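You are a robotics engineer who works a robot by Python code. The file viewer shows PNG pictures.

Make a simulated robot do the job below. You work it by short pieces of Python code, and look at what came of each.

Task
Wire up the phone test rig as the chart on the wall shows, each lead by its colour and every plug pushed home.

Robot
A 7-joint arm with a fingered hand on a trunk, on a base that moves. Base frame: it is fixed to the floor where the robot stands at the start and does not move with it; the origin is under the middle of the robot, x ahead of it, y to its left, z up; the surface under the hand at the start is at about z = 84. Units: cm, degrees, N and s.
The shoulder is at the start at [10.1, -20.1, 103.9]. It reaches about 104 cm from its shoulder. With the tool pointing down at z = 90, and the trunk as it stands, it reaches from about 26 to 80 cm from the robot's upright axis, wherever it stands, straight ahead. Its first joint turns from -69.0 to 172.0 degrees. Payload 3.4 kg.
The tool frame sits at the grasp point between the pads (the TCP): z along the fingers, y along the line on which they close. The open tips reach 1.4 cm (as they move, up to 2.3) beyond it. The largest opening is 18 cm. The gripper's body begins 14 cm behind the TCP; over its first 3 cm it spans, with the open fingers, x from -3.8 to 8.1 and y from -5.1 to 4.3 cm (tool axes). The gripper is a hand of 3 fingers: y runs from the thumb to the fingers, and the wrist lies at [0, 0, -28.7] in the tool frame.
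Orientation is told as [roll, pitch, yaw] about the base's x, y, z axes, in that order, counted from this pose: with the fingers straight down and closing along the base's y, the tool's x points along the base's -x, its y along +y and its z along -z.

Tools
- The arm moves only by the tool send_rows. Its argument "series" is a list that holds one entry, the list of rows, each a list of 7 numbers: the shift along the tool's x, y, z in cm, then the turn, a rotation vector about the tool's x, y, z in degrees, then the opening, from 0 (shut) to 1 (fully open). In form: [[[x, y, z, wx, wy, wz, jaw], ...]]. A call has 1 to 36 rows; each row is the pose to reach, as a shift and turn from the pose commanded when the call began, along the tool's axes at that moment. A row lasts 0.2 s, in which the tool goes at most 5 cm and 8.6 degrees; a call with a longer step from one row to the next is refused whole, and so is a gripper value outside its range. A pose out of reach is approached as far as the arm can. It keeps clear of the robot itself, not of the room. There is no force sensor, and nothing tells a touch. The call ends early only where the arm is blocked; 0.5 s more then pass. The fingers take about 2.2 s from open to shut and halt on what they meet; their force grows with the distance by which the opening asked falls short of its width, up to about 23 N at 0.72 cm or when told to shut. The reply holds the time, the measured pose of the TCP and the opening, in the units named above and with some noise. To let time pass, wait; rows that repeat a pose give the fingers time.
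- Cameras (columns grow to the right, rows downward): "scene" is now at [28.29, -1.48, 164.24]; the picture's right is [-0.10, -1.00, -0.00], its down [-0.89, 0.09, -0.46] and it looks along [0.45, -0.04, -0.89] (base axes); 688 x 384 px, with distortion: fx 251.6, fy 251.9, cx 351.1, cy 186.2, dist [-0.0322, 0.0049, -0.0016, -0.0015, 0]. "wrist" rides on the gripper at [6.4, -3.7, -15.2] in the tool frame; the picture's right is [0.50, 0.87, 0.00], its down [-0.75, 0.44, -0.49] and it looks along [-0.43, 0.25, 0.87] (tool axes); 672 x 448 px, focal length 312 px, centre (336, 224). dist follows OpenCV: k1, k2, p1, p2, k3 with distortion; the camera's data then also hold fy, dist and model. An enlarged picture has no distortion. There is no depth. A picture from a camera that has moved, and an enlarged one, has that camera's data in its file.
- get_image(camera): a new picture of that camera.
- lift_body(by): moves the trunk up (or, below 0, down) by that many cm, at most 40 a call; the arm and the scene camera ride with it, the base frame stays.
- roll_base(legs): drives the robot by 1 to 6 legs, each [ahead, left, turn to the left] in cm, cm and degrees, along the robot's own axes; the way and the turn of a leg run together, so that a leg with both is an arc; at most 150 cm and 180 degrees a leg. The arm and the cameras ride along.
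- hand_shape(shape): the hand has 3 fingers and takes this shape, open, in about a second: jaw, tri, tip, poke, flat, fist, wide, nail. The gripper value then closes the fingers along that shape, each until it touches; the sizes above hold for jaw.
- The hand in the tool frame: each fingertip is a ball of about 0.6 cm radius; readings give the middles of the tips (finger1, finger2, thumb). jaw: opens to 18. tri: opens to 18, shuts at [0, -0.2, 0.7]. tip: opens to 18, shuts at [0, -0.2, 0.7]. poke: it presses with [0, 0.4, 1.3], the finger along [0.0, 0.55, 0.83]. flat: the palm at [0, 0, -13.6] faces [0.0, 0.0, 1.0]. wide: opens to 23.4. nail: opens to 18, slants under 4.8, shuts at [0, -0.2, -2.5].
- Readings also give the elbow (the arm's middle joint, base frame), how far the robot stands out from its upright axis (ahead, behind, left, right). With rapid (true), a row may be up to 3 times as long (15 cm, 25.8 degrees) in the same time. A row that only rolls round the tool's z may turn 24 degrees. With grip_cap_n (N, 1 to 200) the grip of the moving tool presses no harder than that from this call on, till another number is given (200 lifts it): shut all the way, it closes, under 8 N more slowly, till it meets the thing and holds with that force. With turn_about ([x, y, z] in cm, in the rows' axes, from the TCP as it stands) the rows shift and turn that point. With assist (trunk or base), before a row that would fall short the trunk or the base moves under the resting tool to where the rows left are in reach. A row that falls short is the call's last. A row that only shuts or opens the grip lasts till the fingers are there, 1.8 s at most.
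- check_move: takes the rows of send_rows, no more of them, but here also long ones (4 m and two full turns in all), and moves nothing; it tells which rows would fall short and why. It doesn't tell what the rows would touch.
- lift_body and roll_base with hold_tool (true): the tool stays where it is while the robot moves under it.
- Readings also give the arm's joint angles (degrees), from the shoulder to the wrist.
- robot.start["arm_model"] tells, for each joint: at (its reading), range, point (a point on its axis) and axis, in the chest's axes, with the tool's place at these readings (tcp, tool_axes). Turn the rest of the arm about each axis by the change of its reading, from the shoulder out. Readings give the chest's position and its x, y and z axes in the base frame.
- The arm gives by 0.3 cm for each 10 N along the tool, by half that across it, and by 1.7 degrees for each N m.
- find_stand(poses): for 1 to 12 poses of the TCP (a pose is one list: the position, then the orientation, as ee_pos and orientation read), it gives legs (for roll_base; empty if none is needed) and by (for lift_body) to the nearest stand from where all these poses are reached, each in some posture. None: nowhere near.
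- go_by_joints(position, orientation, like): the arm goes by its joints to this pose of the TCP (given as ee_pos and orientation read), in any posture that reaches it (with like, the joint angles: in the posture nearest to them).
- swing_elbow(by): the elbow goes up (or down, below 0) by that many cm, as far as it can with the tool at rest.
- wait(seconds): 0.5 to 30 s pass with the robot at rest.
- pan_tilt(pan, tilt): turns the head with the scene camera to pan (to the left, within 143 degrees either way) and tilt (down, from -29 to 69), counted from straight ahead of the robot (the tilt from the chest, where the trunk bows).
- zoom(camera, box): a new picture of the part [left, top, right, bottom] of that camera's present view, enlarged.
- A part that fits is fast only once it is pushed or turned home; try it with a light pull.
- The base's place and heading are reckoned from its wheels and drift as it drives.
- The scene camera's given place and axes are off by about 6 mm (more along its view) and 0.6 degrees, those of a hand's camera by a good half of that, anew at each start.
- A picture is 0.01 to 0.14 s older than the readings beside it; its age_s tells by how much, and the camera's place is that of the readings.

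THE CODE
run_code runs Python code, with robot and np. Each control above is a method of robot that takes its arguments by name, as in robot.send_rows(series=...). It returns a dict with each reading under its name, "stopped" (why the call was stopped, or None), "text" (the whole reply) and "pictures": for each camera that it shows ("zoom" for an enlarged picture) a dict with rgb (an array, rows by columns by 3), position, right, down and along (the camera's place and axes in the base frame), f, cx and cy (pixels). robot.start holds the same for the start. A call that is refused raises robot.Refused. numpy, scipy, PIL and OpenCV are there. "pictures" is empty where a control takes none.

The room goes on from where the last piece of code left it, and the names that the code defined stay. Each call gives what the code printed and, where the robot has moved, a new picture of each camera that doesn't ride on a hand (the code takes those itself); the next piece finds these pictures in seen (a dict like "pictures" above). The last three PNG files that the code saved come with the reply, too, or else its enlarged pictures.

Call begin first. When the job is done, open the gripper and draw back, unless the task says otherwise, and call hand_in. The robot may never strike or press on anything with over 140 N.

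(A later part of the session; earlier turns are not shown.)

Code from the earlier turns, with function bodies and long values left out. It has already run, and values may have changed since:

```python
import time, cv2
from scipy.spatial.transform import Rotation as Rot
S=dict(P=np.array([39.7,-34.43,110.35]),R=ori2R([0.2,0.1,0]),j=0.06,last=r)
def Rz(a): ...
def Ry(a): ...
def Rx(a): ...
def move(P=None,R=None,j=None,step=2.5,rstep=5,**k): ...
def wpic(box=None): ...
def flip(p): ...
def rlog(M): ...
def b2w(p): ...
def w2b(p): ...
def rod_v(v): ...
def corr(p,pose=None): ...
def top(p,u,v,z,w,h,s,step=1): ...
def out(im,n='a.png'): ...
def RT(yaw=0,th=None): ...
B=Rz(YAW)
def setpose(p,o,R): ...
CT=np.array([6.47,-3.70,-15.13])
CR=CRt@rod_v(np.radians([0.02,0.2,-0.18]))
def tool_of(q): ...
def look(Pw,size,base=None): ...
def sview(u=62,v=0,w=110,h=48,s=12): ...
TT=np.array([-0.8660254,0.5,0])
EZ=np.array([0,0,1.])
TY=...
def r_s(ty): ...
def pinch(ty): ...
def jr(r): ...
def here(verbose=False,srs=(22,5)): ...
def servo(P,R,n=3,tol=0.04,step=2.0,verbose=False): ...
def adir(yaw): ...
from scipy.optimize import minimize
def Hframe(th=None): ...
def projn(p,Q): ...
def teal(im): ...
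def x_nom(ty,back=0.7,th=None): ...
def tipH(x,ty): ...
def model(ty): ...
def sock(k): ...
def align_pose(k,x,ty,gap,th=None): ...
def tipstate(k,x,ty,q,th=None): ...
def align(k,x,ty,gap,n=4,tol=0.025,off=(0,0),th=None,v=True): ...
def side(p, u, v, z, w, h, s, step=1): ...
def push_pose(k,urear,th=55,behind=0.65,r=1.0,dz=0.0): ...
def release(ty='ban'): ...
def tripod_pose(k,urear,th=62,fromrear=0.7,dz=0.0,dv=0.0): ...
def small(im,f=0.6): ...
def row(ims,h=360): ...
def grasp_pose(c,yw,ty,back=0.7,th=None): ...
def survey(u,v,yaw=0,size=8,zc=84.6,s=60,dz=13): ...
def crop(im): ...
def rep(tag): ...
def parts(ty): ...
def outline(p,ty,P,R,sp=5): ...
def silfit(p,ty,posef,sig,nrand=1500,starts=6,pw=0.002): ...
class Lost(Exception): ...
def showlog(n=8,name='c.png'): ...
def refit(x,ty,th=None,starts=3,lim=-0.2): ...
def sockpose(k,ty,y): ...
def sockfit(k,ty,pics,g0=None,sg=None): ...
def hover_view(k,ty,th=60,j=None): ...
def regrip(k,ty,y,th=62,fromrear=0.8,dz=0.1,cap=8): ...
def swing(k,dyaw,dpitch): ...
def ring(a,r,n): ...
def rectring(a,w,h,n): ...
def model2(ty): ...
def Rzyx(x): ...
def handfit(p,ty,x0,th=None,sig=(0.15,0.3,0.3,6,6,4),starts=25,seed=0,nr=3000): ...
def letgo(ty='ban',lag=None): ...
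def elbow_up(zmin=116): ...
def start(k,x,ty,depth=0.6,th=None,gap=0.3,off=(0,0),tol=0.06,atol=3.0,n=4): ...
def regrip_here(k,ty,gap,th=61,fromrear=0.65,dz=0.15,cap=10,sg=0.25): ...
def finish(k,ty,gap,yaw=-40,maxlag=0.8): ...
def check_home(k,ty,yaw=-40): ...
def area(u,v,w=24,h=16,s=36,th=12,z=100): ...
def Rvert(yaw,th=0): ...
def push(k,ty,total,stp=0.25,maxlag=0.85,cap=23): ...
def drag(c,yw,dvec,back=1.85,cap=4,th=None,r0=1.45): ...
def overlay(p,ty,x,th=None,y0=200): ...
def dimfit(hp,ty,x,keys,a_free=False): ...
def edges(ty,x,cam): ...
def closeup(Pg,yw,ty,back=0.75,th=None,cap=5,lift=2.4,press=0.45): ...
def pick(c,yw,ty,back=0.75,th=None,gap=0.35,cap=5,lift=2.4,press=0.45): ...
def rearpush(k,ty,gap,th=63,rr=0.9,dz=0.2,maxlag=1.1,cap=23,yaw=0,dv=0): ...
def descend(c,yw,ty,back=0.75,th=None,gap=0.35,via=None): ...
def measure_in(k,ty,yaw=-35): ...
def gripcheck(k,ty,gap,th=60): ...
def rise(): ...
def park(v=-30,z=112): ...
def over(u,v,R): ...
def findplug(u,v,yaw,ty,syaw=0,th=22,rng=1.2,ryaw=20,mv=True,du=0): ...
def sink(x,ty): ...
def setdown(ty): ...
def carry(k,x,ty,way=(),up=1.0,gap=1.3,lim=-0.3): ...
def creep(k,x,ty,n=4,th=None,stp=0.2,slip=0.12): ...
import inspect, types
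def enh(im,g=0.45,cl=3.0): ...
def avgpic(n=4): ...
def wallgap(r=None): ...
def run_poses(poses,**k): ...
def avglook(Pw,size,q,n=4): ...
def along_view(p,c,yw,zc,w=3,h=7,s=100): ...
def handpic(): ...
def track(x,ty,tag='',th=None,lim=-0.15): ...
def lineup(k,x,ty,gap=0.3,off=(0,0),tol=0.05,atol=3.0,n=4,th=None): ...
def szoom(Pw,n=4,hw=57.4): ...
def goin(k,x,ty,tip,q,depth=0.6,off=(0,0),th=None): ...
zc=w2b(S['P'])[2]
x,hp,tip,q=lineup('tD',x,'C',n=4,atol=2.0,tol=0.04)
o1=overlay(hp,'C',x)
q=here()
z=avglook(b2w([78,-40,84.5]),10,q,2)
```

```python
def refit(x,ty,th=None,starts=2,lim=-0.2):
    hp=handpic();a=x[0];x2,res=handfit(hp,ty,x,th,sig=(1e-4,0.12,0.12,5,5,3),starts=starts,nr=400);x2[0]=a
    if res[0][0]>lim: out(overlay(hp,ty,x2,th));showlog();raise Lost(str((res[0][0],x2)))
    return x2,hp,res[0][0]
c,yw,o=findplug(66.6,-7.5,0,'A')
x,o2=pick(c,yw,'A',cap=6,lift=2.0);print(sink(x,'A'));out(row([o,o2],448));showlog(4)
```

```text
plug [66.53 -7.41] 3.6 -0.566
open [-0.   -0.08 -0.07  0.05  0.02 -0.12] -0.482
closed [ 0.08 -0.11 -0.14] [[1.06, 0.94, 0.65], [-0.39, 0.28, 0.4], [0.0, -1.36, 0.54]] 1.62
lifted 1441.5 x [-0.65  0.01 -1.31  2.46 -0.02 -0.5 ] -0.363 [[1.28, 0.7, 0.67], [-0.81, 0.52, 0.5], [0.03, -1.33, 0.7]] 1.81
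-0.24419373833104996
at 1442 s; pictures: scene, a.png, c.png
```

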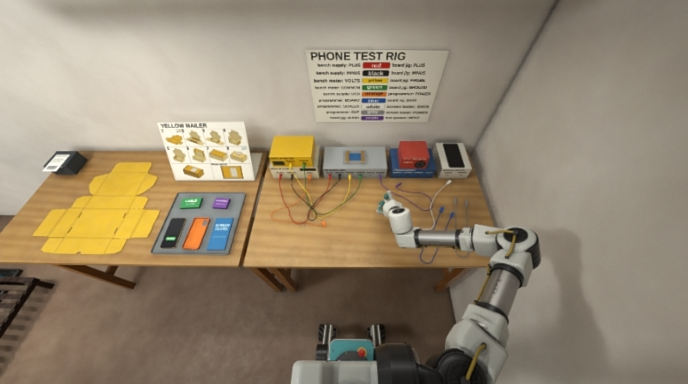

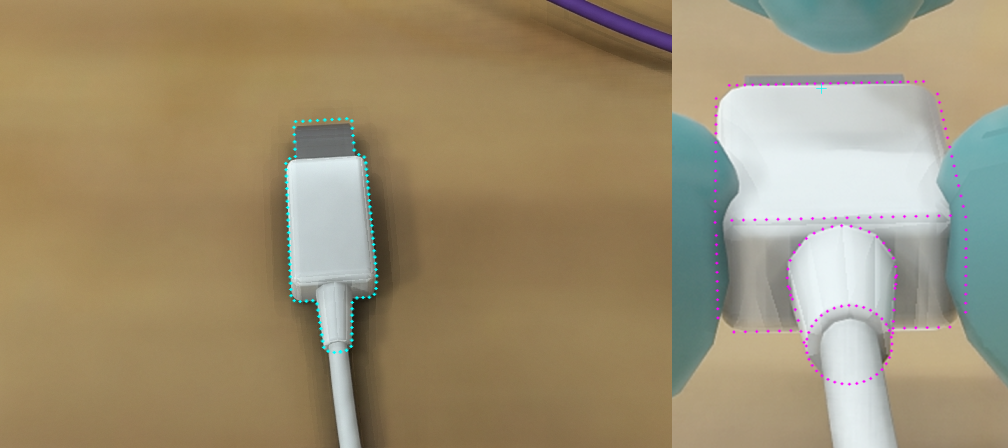

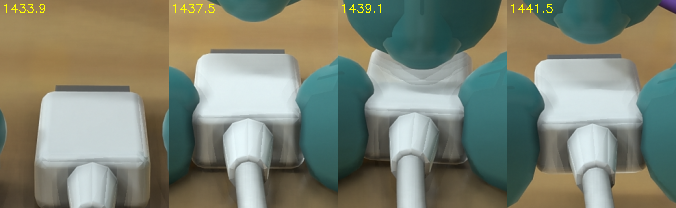

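```python
def approach(k,x,ty,gap,dz=0,step=1.2,rstep=5):
    q=here();Pm,Rm=tool_of(q);P,R=align_pose(k,x,ty,gap);move(S['P']+P-Pm+[0,0,dz],R@Rm.T@S['R'],step=step,rstep=rstep)
zc=w2b(S['P'])[2]
move(b2w([69,-17,zc]),RT(0),step=1.3);move(b2w([74,-23.5,zc+0.7]),step=1.3);x=track(x,'A')
if sink(x,'A')<-0.45: setdown('A')
approach('pS',x,'A',0.5)
x,hp,tip,q=lineup('pS',x,'A',n=2,atol=2.5,tol=0.06);o1=overlay(hp,'A',x)
x,d,o2=goin('pS',x,'A',tip,q,depth=0.5)
out(row([o1,o2],560));showlog(6)
```

```text
1445.5 [ 0.05 -1.29  0.83  0.5   0.15] -0.364 sink -0.22 1.84
al 1446.8 [-0.58  0.02  0.02] [ 0.37 -0.01 -0.09] [ 0.04 -1.3   0.98  0.15  0.08] -0.36
al 1447.6 [-0.3  -0.06  0.03] [ 0.32 -0.08 -0.  ] [ 0.04 -1.3   0.95  0.06  0.14] -0.37
 d -0.05 tip [-0.01  0.09] ang [-0.6   0.57  0.37] x [ 0.05 -1.32  0.08  0.7   0.54] -0.35
 d 0.57 tip [-0.    0.17] ang [1.47 4.02 0.12] x [-0.08 -1.4   2.11  4.17  0.29] lag [ 0.   -0.05 -0.08] -0.31 1.72
at 1449 s; pictures: scene, a.png, c.png
```

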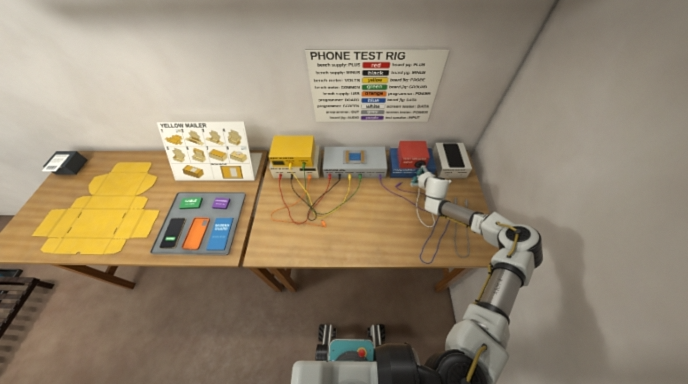

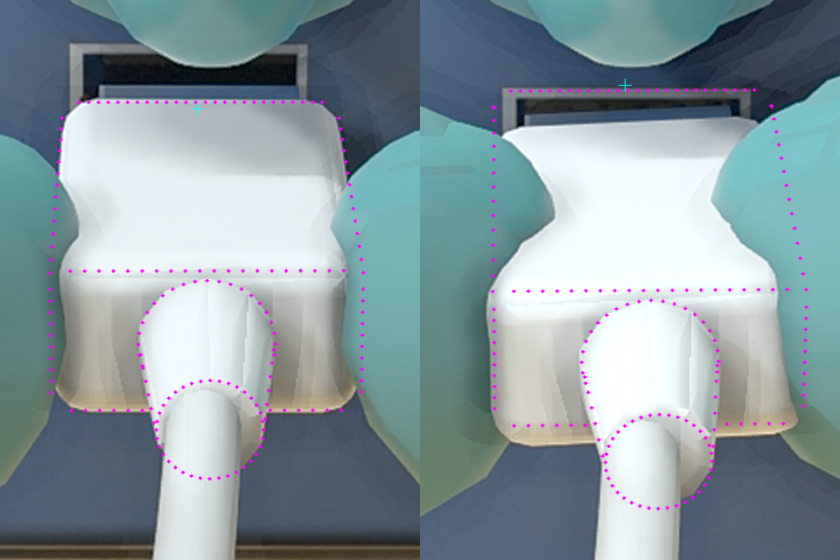

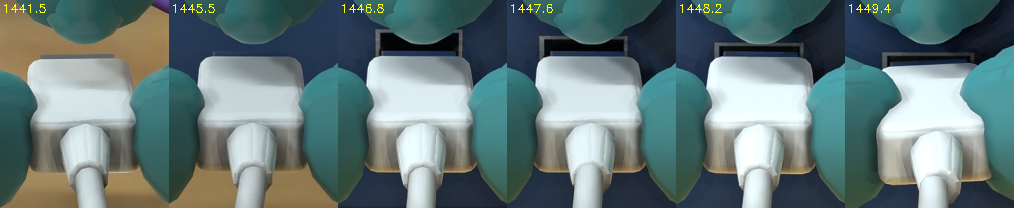

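```python
move(S['P']+b2w([0.15,0,-0.08]),step=0.3);hp=handpic();print(S['last']['fingertips'],S['last']['gripper_width'])
out(hp['rgb'])
```

```text
[[1.11, 0.54, 0.63], [-0.68, 0.33, 0.54], [-0.04, -1.01, 0.56]] 1.33
at 1450 s; pictures: scene, a.png
```

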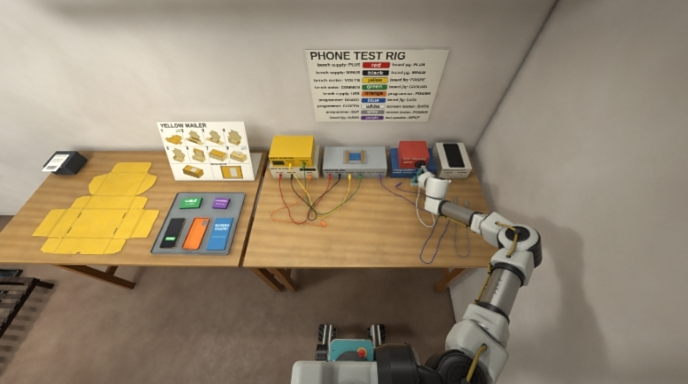

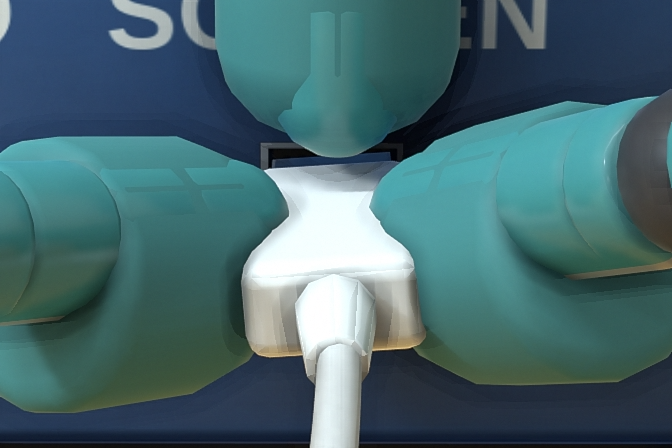

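```python
move(j=jr(r_s('A')+0.45));S['last']=robot.wait(seconds=0.5);hp=handpic()
move(S['P']+b2w([-0.3,0,1.5]),step=0.5);move(S['P']+b2w([-1,0,3]),step=1.2)
y,os_=measure_in('pS','A',yaw=-30)
out(row([hp['rgb'][:,130:540]]+os_,448));print(wallgap())
```

```text
in socket: gap,yaw,pitch [ 0.83 -8.62 20.32] -0.658
14.436488828783247
at 1461 s; pictures: scene, a.png
```

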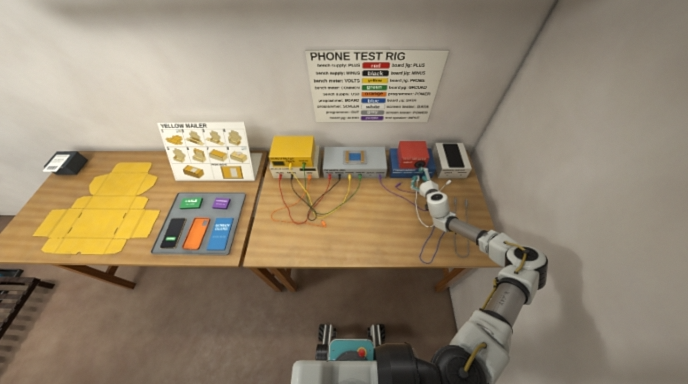

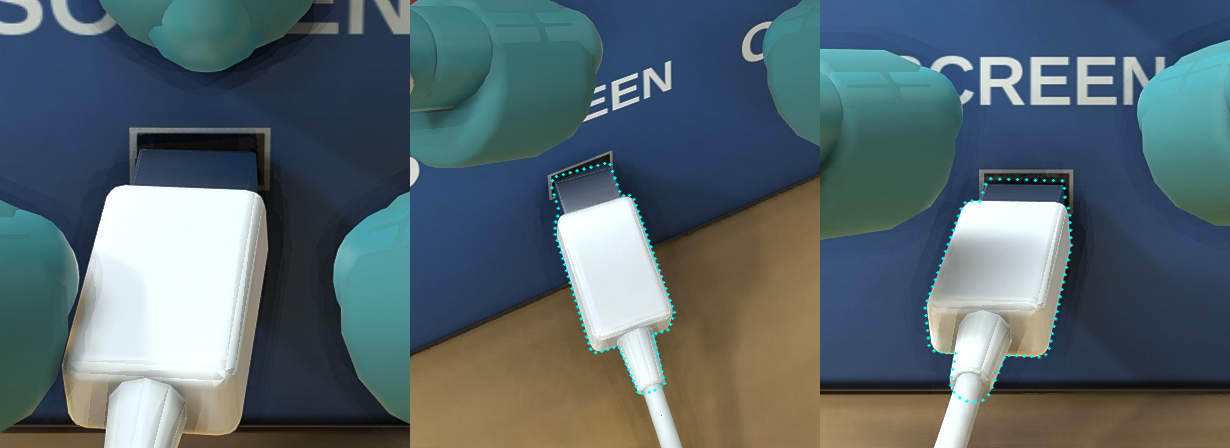

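```python
w=corr(wpic());p=flip(setpose(w,CT,CR));im=p['rgb'].copy()
rad=np.array([-0.866,0.5,0]);rad2=np.array([0,-1.,0])
for rr in (rad,rad2):
    for r_ in range(0,9):
        for z_ in range(-10,2):
            a=projn(p,(rr*r_+[0,0,z_])[None])[0]
            if 0<a[0]<672 and 0<a[1]<448: cv2.circle(im,tuple(np.round(a).astype(int)),2 if (z_%2==0 and r_%2==0) else 1,(255,0,255) if z_ else (255,255,0),-1)
out(cv2.resize(im,None,fx=2,fy=2));print(S['j'],TT,S['last']['fingertips'])
```

```text
0.15739786231058195 [-0.87  0.5   0.  ] [[1.72, 1.0, 0.66], [-1.78, 1.03, 0.71], [-0.09, -2.04, 0.66]]
at 1461 s; pictures: a.png
```

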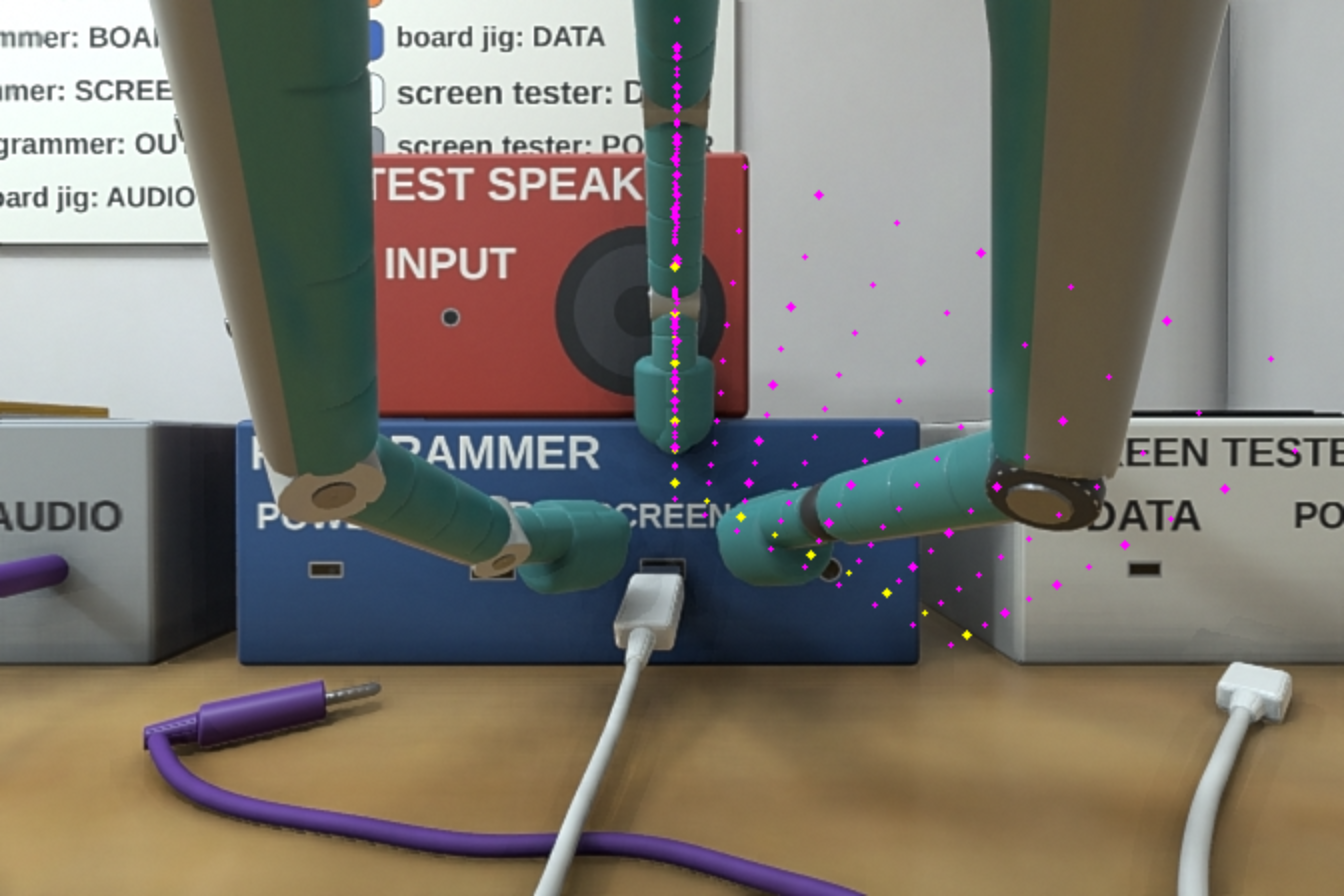

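```python
def xfrom(k,ty,y,q,th=None):
    P,R=tool_of(q);Hf=R@Hframe(th);Pr,Rr=sockpose(k,ty,y);e=Rot.from_matrix(Hf.T@Rr).as_euler('ZYX',degrees=True)
    return np.r_[Hf.T@(Pr-P),e[0],-e[1],e[2]][:5 if TY[ty]['rnd'] else 6]
def regrip_flat(k,ty,y,th=62,fromrear=0.5,dz=0.0,cap=6):
    Pr,Rr=sockpose(k,ty,y);R=RT(y[1],th);P=Pr+Rr@[fromrear,0,dz]-R@pinch(ty)
    q=here();e=S['P']-tool_of(q)[0]
    move(P+e+[0,0,2.2],R,j=jr(r_s(ty)+0.4),step=1);servo(P+[0,0,2.2],R,n=1);move(S['P']-[0,0,2.2],step=0.6);q=servo(P,R,n=1)
    x0=xfrom(k,ty,y,q);hp=handpic();x,res=handfit(hp,ty,x0,sig=(1e-4,0.15,0.15,5,5,4),starts=4,nr=1000);print('open',x,x-x0,round(res[0][0],2));o1=overlay(hp,ty,x)
    if res[0][0]>-0.22: out(o1);raise Lost('regrip: not seen')
    dd=x-x0
    if np.abs(dd[1:3]).max()>0.05: move(S['P']+(tool_of(q)[1]@Hframe())@[0,dd[1],dd[2]]);x[1:3]-=dd[1:3]
    move(j=jr(r_s(ty)+0.1),grip_cap_n=2);move(j=0,grip_cap_n=cap);r=S['last']=robot.wait(seconds=0.7)
    hp=handpic();x,res=handfit(hp,ty,x,sig=(1e-4,0.2,0.2,7,7,5),starts=4,nr=1200);q=here();print('held',x,round(res[0][0],2),'sink',round(sink(x,ty),2),*tipstate(k,x,ty,q),r['fingertips'],r['gripper_width'])
    return x,[o1,overlay(hp,ty,x)]
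x,os_=regrip_flat('pS','A',y);out(row(os_,560));showlog(3)
```

```text
open [-0.64  0.06 -1.08  0.31  2.84 -0.81] [-0.    0.01  0.01  0.29 -0.31 -1.03] -0.48
held [-0.64  0.13 -1.31 -1.5   5.73 -1.88] -0.32 sink -0.18 [ 0.03 -0.02  0.04] [-10.26  22.98  -1.61] [[1.19, 0.87, 0.73], [-0.53, 0.28, 0.65], [-0.06, -1.36, 0.71]] 1.35
at 1469 s; pictures: scene, a.png, c.png
```

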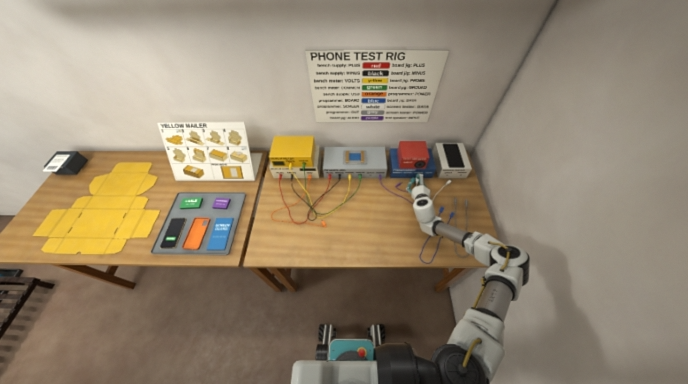

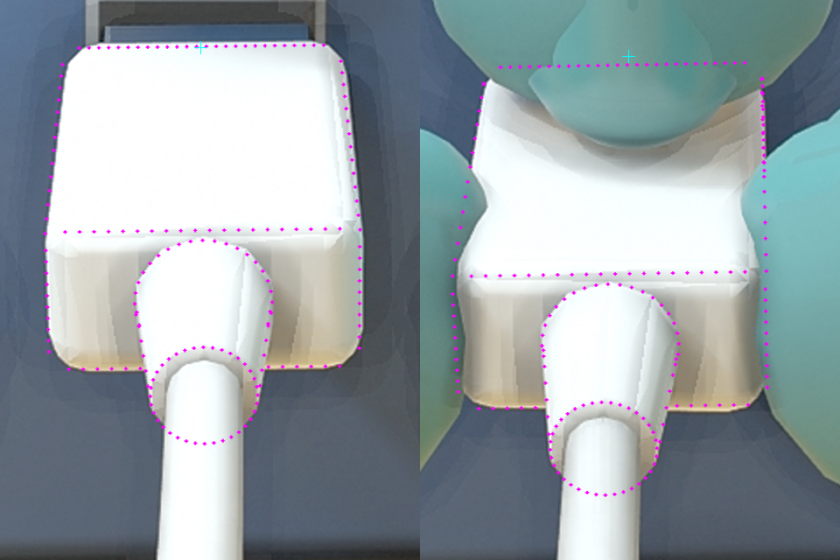

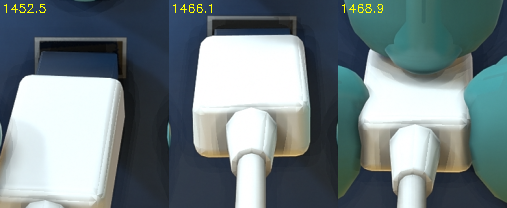

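```python
def relevel(k,x,ty,depth,th=None,step=0.3,rstep=4,off=(0,0)):
    q=here();Pm,Rm=tool_of(q);P,R=align_pose(k,x,ty,-depth,th);P=P+b2w([0,*off])
    Q=R@Rm.T;rv=rlog(Q);c_=sock(k)+S['P']-Pm;n=max(1,int(np.ceil(np.degrees(np.linalg.norm(rv))/rstep)))
    Pe=S['P']+P-Pm;res_=Pe-(c_+Q@(S['P']-c_))
    ps=[(c_+rod_v(rv*i/n)@(S['P']-c_)+res_*i/n,rod_v(rv*i/n)@S['R'],S['j']) for i in range(1,n+1)]
    return run_poses(ps)
relevel('pS',x,'A',0.05);x,hp,f_=refit(x,'A');q=here();tip,ang=tipstate('pS',x,'A',q);print(tip,ang,x,f_,S['last']['fingertips']);o1=overlay(hp,'A',x)
if np.abs(ang).max()>2.5 or np.abs(tip[1:]).max()>0.07:
    relevel('pS',x,'A',0.05);x,hp,f_=refit(x,'A');q=here();tip,ang=tipstate('pS',x,'A',q);print(tip,ang,x,f_)
move(grip_cap_n=9)
x=creep('pS',x,'A',n=3,stp=0.2,slip=0.15);out(row([o1,overlay(handpic(),'A',x)],560));showlog(7)
```

```text
[-0.05  0.08 -0.22] [ 0.9   2.99 -1.23] [-0.64  0.09 -1.59 -1.    8.48 -3.13] -0.22208016512890255 [[1.33, 0.87, 0.73], [-0.41, 0.18, 0.6], [-0.06, -1.36, 0.71]]
[0.09 0.03 0.04] [-0.67 -0.79  2.16] [-0.64  0.1  -1.48 -1.56  7.84 -0.72] -0.24978053523899468
 adv [ 0.05 -0.04  0.03] lag 0.15 [ 0.09 -1.56 -1.31  8.79  0.4 ] -0.25 [[1.18, 0.7, 0.68], [-0.09, 0.1, 0.44], [0.02, -1.34, 0.63]]
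 adv [ 0.22 -0.04  0.12] lag 0.18 [ 0.07 -1.61 -0.45  6.93 -0.15] -0.25 [[1.18, 0.7, 0.68], [-0.18, 0.0, 0.48], [0.02, -1.34, 0.63]]
 adv [ 0.34 -0.08  0.1 ] lag 0.26 [ 0.04 -1.66  0.97  8.48  0.54] -0.26 [[1.36, 0.63, 0.64], [0.0, -0.01, 0.58], [0.02, -1.34, 0.63]]
at 1475 s; pictures: scene, a.png, c.png
```

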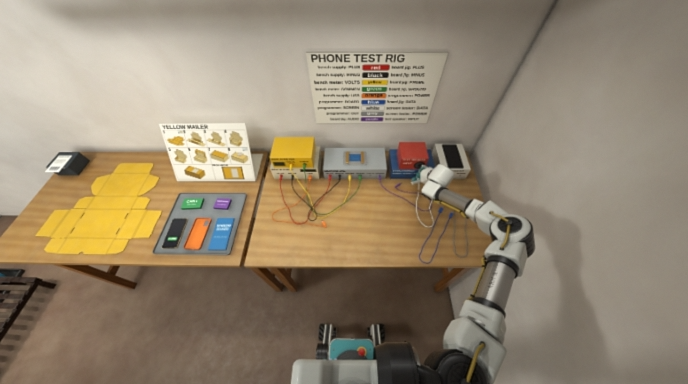

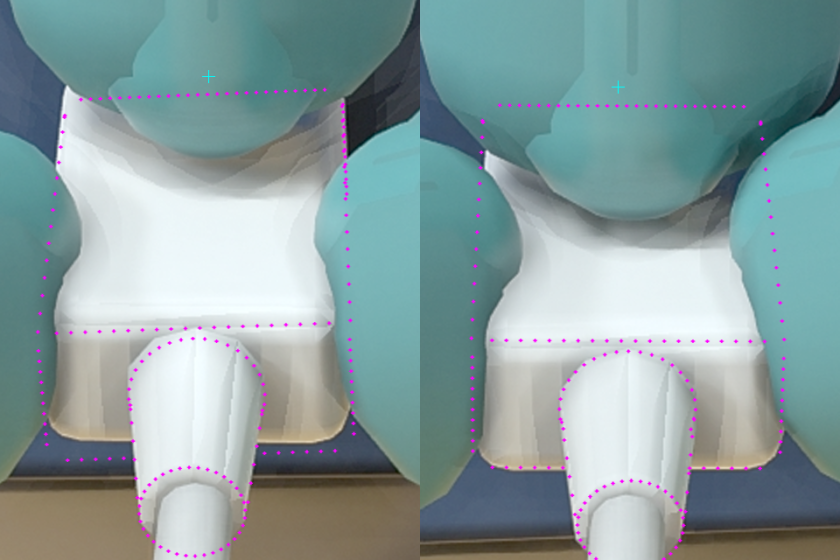

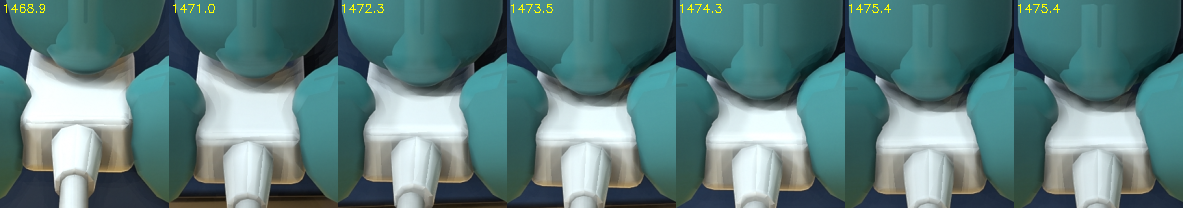

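```python
move(S['P']-b2w([0.15,0,0]));move(j=jr(r_s('A')+0.2),grip_cap_n=5);S['last']=robot.wait(seconds=0.5);hp=handpic()
move(S['P']+b2w([-0.7,0,1.5]),step=0.5);move(S['P']+b2w([-1,0,3]),step=1.2)
y,os_=measure_in('pS','A',yaw=-30)
out(row([hp['rgb'][:,130:540]]+os_,448));print(wallgap())
```

```text
in socket: gap,yaw,pitch [ 0.59 -0.28  1.77] -0.641
14.536488828783241
at 1487 s; pictures: scene, a.png
```

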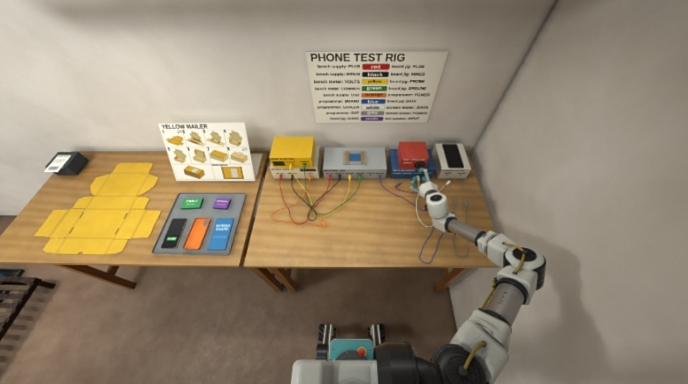

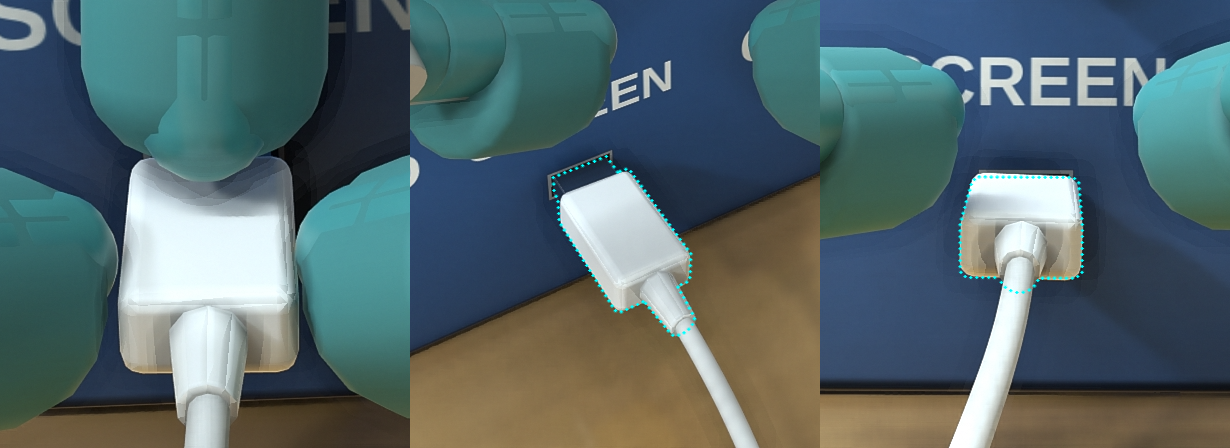

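```python
move(j=jr(1.5))
rearpush('pS','A',y[0]);g,o=check_home('pS','A',-30);out(o);showlog(9)
```

```text
[[0.93, 0.49, 0.83], [-0.75, 0.5, 0.69], [0.03, -0.98, 0.72]] 0.64
rearpush tot 0.81 [(0.11, 0.11), (0.24, 0.2), (0.33, 0.33), (0.44, 0.44), (0.71, 0.39), (0.86, 0.46), (0.87, 0.67), (0.9, 0.86), (0.95, 1.03), (0.99, 1.21)] [ 0.06 -0.27] [[0.92, 0.5, 0.74], [-0.75, 0.5, 0.69], [0.04, -0.97, 0.68]]
pS gap 0.05 0.74
at 1507 s; pictures: scene, a.png, c.png
```

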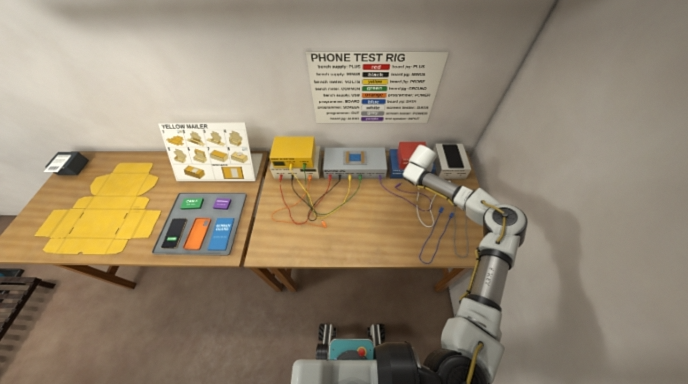

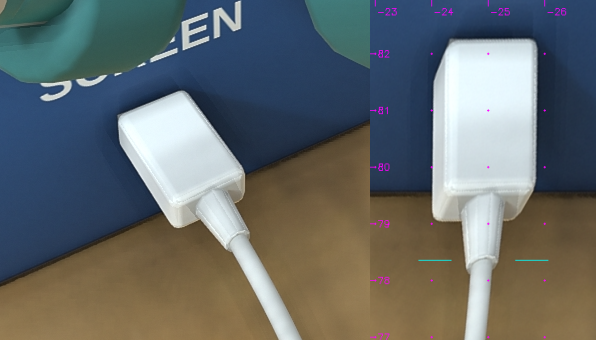

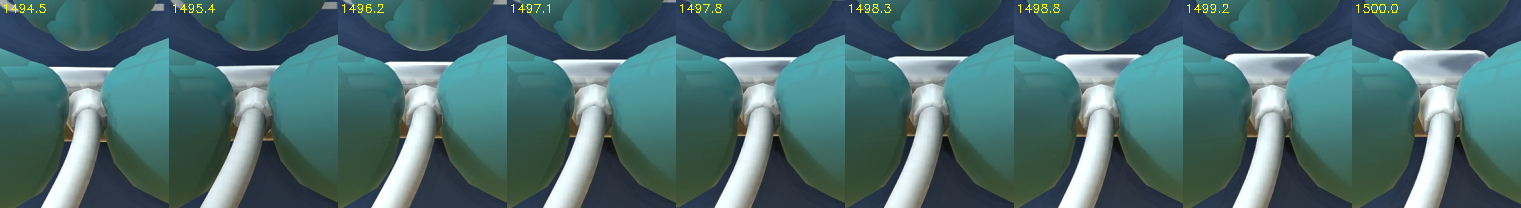

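```python
move(b2w([74,-25,97]),RT(-10,30),step=2.5,rstep=6);move(b2w([74,-39,96]),RT(-10,30),step=3,rstep=6);S['last']=robot.wait(seconds=0.5);print(wallgap())
q=here();z=avglook(b2w([78,-40,84.5]),10,q,2);out(row([sview(u=60,v=-22,w=60,h=48,s=13),top(z,77.5,-40,84.5,10,10,45,1)],620))
```

```text
13.046432947664542
at 1511 s; pictures: scene, a.png
```

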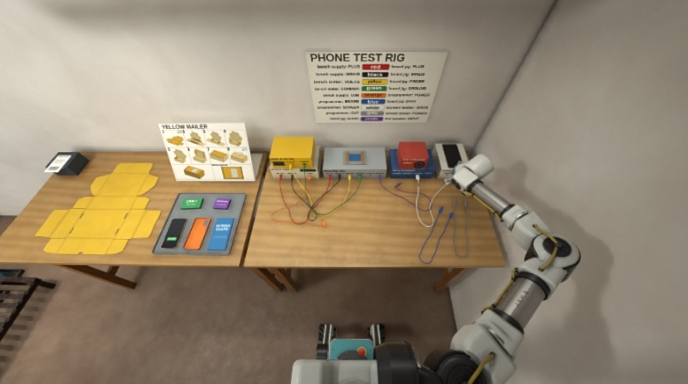

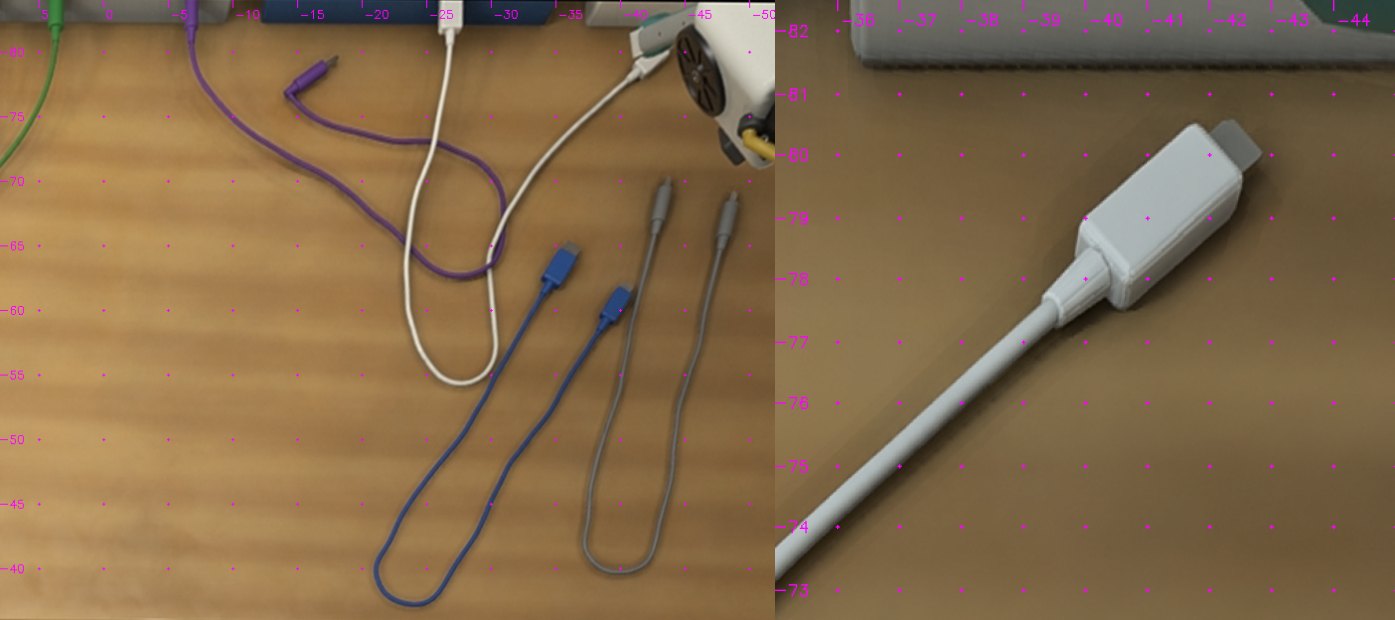

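```python
move(b2w([74.5,-37.5,95]),RT(-25,25),step=3,rstep=6);S['last']=robot.wait(seconds=0.5)
c,yw,o=findplug(79.0,-41.1,-47,'C',mv=False,rng=0.6,ryaw=8)
Pg,Rg=descend(c,yw,'C',back=0.8);print(wallgap(),S['last']['elbow'])
x0=x_nom('C',0.8);x0[2]-=0.55;hp=handpic();xo,res=handfit(hp,'C',x0,sig=(1e-4,0.2,0.15,5,1.5,1),starts=4,nr=1000);print('open',xo-x0,round(res[0][0],3))
out(row([o,overlay(hp,'C',xo)],448))
```

```text
plug [ 79.17 -41.19] -48.5 -0.551
19.53648882878324 [28.65, -33.93, 121.94]
open [ 0.    0.08 -0.11 -0.22 -0.35 -0.03] -0.424
at 1521 s; pictures: scene, a.png
```

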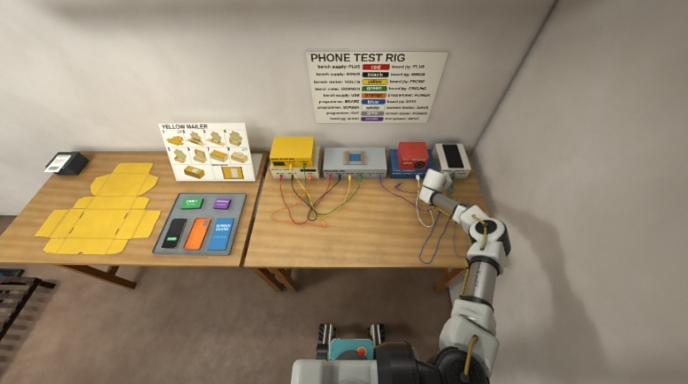

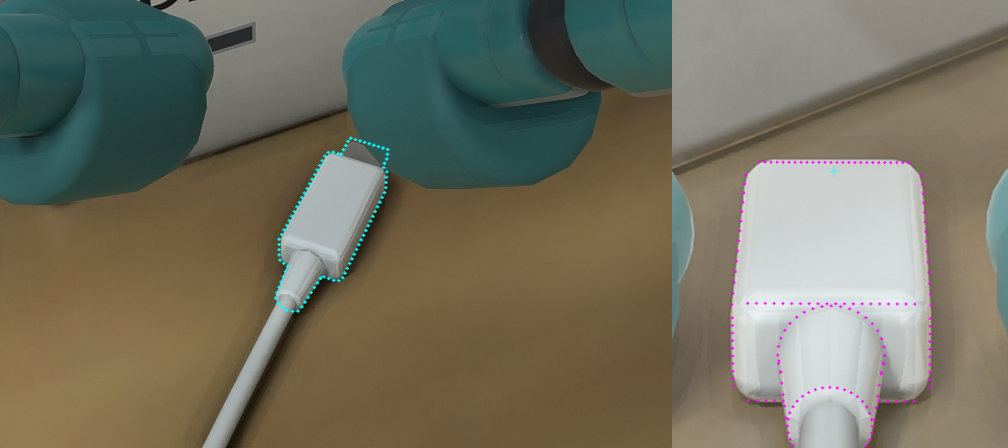

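```python
move(S['P']+0.07*adir(yw+90))
x,o=closeup(Pg+0.07*adir(yw+90),yw,'C',back=0.8,lift=1.6,cap=4);print('sink',sink(x,'C'))
zc=w2b(S['P'])[2]
move(b2w([77,-46,zc]),RT(-25),step=1.5,rstep=6);move(b2w([77,-41.5,zc+0.6]),RT(0),step=1.5,rstep=6);x=track(x,'C');print(wallgap())
if sink(x,'C')<-0.36: setdown('C')
approach('tD',x,'C',0.4)
x,hp,tip,q=lineup('tD',x,'C',n=1,atol=2.5,tol=0.06,off=(0,-0.03));o1=overlay(hp,'C',x)
x,d,o2=goin('tD',x,'C',tip,q,depth=0.42,off=(0,-0.04))
out(row([o,o1,o2],560));showlog(7)
```

```text
closed [-0.17 -0.1  -0.19] [[0.89, 0.65, 0.6], [-0.42, 0.31, 0.52], [0.01, -1.18, 0.58]] 1.64
lifted 1528.7 x [-0.43 -0.02 -1.32  0.18 -0.98 -0.06] -0.252 [[1.1, 0.53, 0.67], [-0.62, 0.35, 0.7], [0.01, -1.32, 0.68]] 1.46
sink -0.3274441877907721
 1531.8 [ 0.01 -1.32 -1.75 -1.54 -0.6 ] -0.277 sink -0.33 1.46
12.736488828783244
al 1533.7 [-0.63  0.07 -0.09] [-0.04 -0.11  0.37] [ 0.   -1.32 -1.65 -1.78  0.03] -0.3
al 1534.5 [-0.33  0.11 -0.04] [-0.11 -0.08  0.74] [ 0.01 -1.33 -1.79 -1.73  0.39] -0.3
 d 0.01 tip [0.05 0.02] ang [ 2.64  1.76 -0.19] x [-0.02 -1.39  1.    0.13 -0.46] -0.31
 d 0.54 tip [-0.   -0.12] ang [ 0.85 -2.23  0.1 ] x [ 0.03 -1.29 -0.8  -3.88 -0.27] lag [-0.11  0.06 -0.05] -0.27 1.13
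at 1536 s; pictures: scene, a.png, c.png
```

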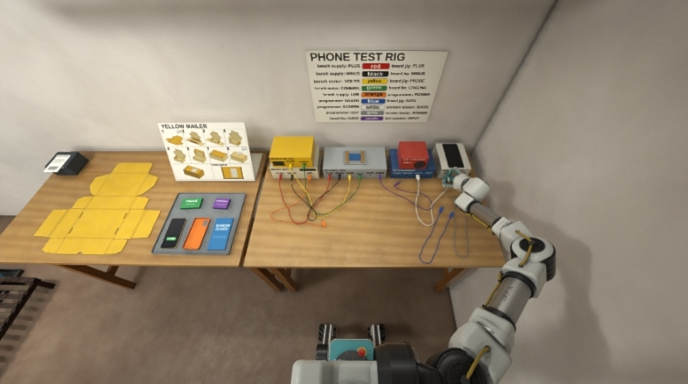

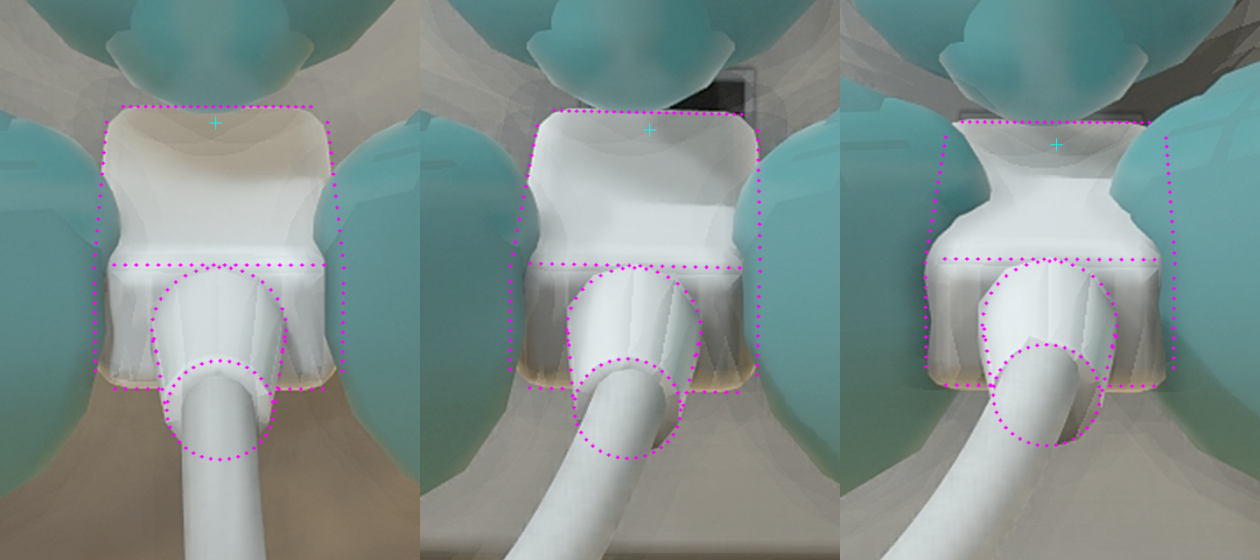

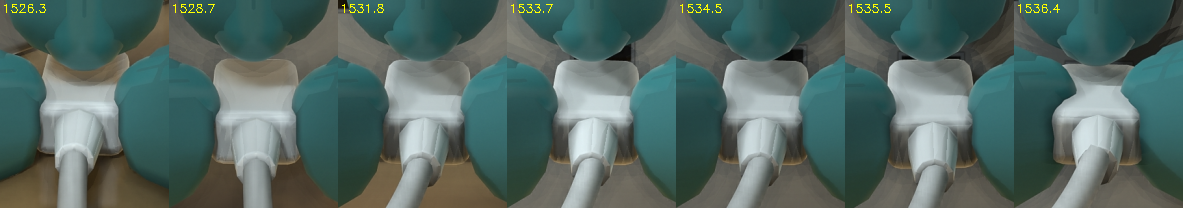

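```python
handpic();move(j=jr(r_s('C')+0.45));S['last']=robot.wait(seconds=0.5);hp=handpic();out(hp['rgb']);showlog(3)
```

```text
at 1539 s; pictures: scene, a.png, c.png
```

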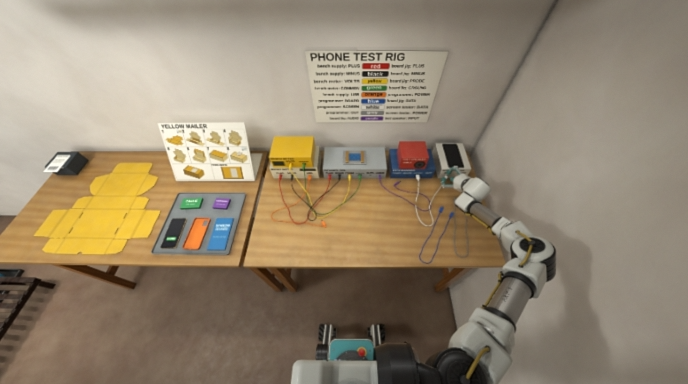

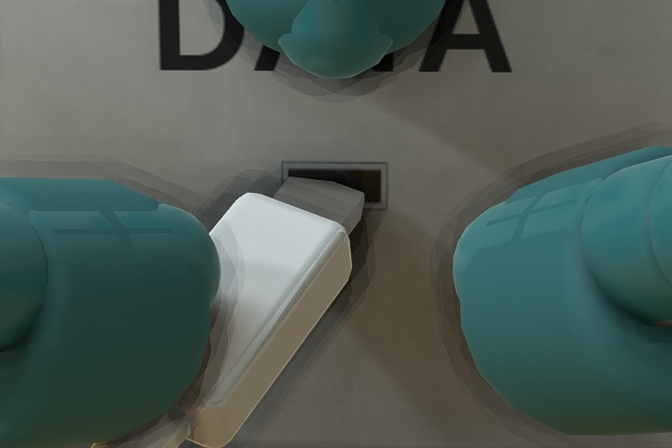

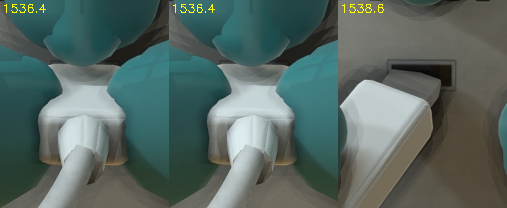

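```python
S['last']=robot.wait(seconds=0.5);handpic()
move(S['P']+b2w([-0.2,0,1.5]),step=0.5);move(S['P']+b2w([-1,0,3]),step=1.2)
zz,im=inspect('tD',yaw=-30);out(row([flip(zz)['rgb'],im],448));showlog(3)
```

```text
at 1544 s; pictures: scene, a.png, c.png
```

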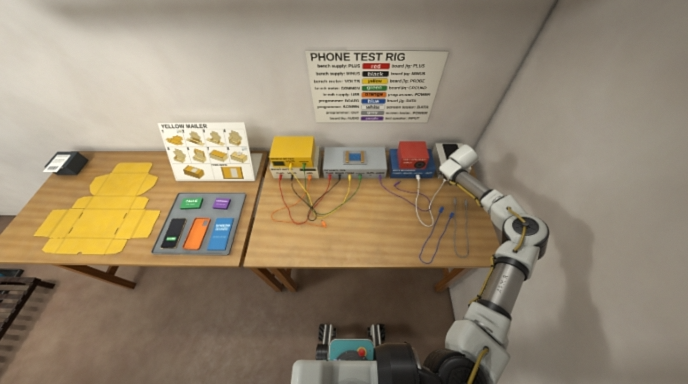

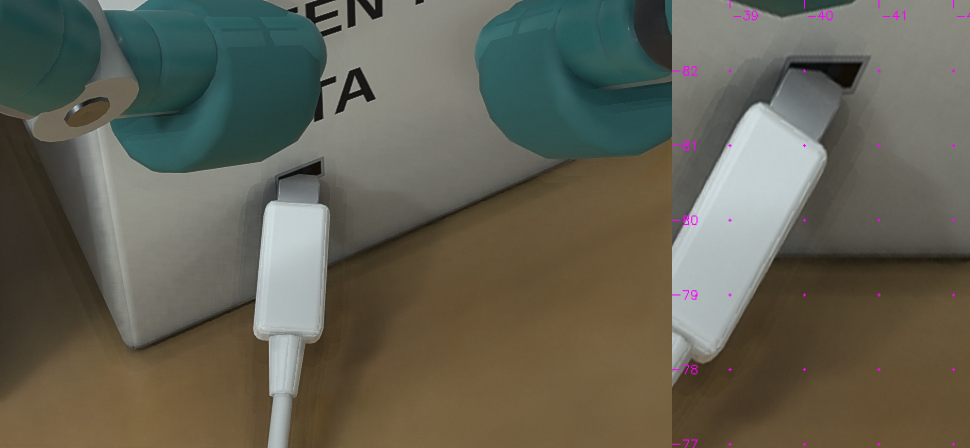

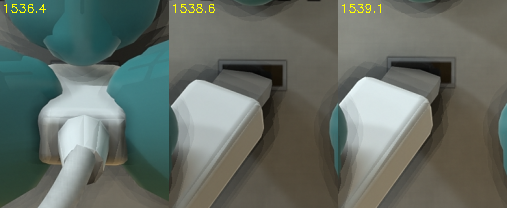

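```python
def posefit(pics,ty,posef,sig,nrand=1200,starts=4,pw=0.001):
    sig=np.array(sig,float);n=len(sig);D=[];P,R=posef(np.zeros(n))
    for p in pics:
        im=(p['rgb'].astype(np.float32)/255)**0.6;pxcm=p['f']/((P-p['position'])@p['along'])
        D.append((p,pxcm,{d:cv2.GaussianBlur(im,(0,0),max(0.8,d*pxcm*0.6)) for d in (0.12,0.035)},teal(p['rgb']).astype(np.float32)))
    sm=lambda I,q:cv2.remap(I,q[None].astype(np.float32),None,cv2.INTER_LINEAR,borderMode=cv2.BORDER_REPLICATE)[0]
    def sc(u,d):
        s_=0;PR=posef(u*sig)
        for p,pxcm,G,tm in D:
            q,nn=outline(p,ty,*PR);a,b=q+nn*d*pxcm,q-nn*d*pxcm;m=np.maximum(sm(tm,a),sm(tm,b))
            s_-=np.mean(np.sqrt(np.linalg.norm(sm(G[d],a)-sm(G[d],b),axis=1))*(1-m)+0.2*m)
        return s_/len(D)+pw*np.sum(u*u)
    c=sorted([(sc(u,0.12),i,u) for i,u in enumerate(np.random.default_rng(0).uniform(-1,1,(nrand,n)))],key=lambda a:a[0])[:starts];res=[]
    for _,_,u in c:
        for d,s_ in ((0.12,0.2),(0.035,0.08)): o=minimize(sc,u,args=(d,),method='Nelder-Mead',options=dict(initial_simplex=u+np.vstack([np.zeros(n),np.eye(n)*s_]),xatol=0.004,fatol=1e-4,maxfev=300));u=o.x
        res.append((o.fun,u*sig))
    f_,y=min(res,key=lambda a:a[0]);os_=[]
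    for p in pics:
        o=p['rgb'].copy()
        for a in outline(p,ty,*posef(y))[0]: cv2.circle(o,tuple(np.round(a*16).astype(int)),16,(0,255,255),-1,cv2.LINE_AA,4)
        os_.append(o[:,110:560])
    return y,f_,os_
def hangfit(k,ty,yaw0,pitch0,pics=None,syaw=14,sp=14):
    if pics is None:
        zz,_=inspect(k,yaw=yaw0+(-25 if yaw0>-12 else 28));pics=[flip(zz)]
        R=RT(yaw0,55);pp=sock(k)-2.7*adir(yaw0)+[0,0,2.3];move(pp-R@(0.7*EZ)+[0,0,2],R,j=jr(r_s(ty)+0.5),step=2,rstep=7);move(pp-R@(0.7*EZ),step=1);S['last']=robot.wait(seconds=0.5)
        q=here();pics.append(flip(look(sock(k)-2*adir(yaw0)-[0,0,0.6],5,q)))
    def pf(y):
        R=B@Rz(yaw0+y[3])@Ry(-pitch0-y[4])@Rx(y[5]);return sock(k)+b2w([0.1+y[0],y[1],y[2]])-R@[2.6+TY[ty]['pin'],0,0],R
    y,f_,os_=posefit(pics,ty,pf,(0.25,0.15,0.15,syaw,sp,1e-3 if TY[ty]['rnd'] else 8));print('hang: tip',y[:3]+[0.1,0,0],'ypr',y[3:]+[yaw0,pitch0,0],round(f_,2))
    return pf(y),os_
(Pr,Rr),os_=hangfit('tD','C',-32,22);out(row(os_,448));print(wallgap())
```

```text
hang: tip [ 0.05 -0.01 -0.09] ypr [-31.44  22.75  12.85] -0.58
16.836488828783246
at 1550 s; pictures: scene, a.png
```

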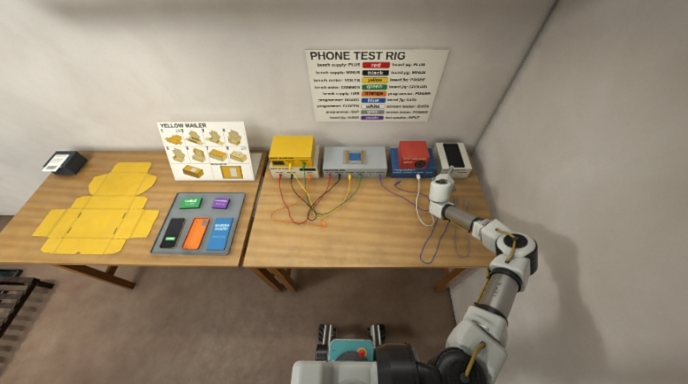

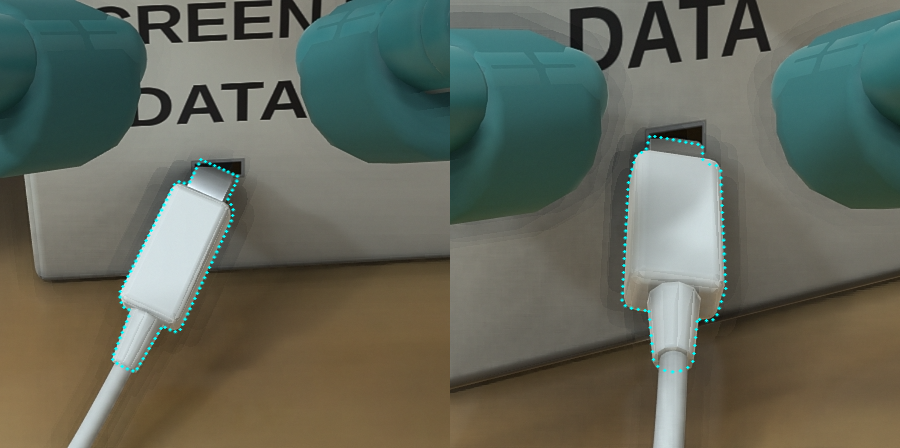

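```python
def xof(ty,Pr,Rr,q,th=None):
    P,R=tool_of(q);Hf=R@Hframe(th);e=Rot.from_matrix(Hf.T@Rr).as_euler('ZYX',degrees=True)
    return np.r_[Hf.T@(Pr-P),e[0],-e[1],e[2]][:5 if TY[ty]['rnd'] else 6]
def regrip2(k,ty,Pr,Rr,th=60,fromrear=0.5,dz=0.05,short=0.4,cap=8,rollf=0.5):
    e=Rot.from_matrix(B.T@Rr).as_euler('ZYX',degrees=True);Rq=B@Rz(e[0])@Ry(e[1])@Rx(e[2]*rollf);R=Rq@Hframe(th+e[1]).T
    P=Pr+Rr@[fromrear,0,dz]-R@pinch(ty)
    q=here();de=S['P']-tool_of(q)[0]
    move(P+de+[0,0,2.2],R,j=jr(r_s(ty)+0.4),step=1);servo(P+[0,0,2.2],R,n=1);move(S['P']-[0,0,2.2],step=0.6);q=servo(P,R,n=1)
    x0=xof(ty,Pr,Rr,q);hp=handpic();x,res=handfit(hp,ty,x0,sig=(1e-4,0.15,0.15,5,5,4),starts=4,nr=1000);print('open',x,x-x0,round(res[0][0],2));o1=overlay(hp,ty,x)
    if res[0][0]>-0.22: out(o1);raise Lost('regrip: not seen')
    dd=x-x0
    if np.abs(dd[1:3]).max()>0.05: move(S['P']+(tool_of(q)[1]@Hframe())@[0,dd[1],dd[2]]);x[1:3]-=dd[1:3]
    move(j=jr(r_s(ty)-short),grip_cap_n=cap);r=S['last']=robot.wait(seconds=0.7)
    hp=handpic();x,res=handfit(hp,ty,x,sig=(1e-4,0.2,0.2,7,7,7),starts=3,nr=900);q=here();print('held',x,round(res[0][0],2),'sink',round(sink(x,ty),2),*tipstate(k,x,ty,q),fr(),r['gripper_width'])
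    return x,[o1,overlay(hp,ty,x)]
def fr(): return np.round(np.hypot(*np.array(S['last']['fingertips'])[:,:2].T),2)
x,os_=regrip2('tD','C',Pr,Rr);out(row(os_,560));showlog(3)
```

```text
open [-0.51  0.06 -1.08  0.47 10.58  4.39] [-0.   -0.   -0.01  0.55  2.59 -1.74] -0.48
held [-0.51  0.15 -0.98 -1.48  5.81  9.06] -0.25 sink 0.09 [0.04 0.   0.09] [-32.7   20.58  16.03] [1.31 0.84 1.12] 1.39
at 1557 s; pictures: scene, a.png, c.png
```

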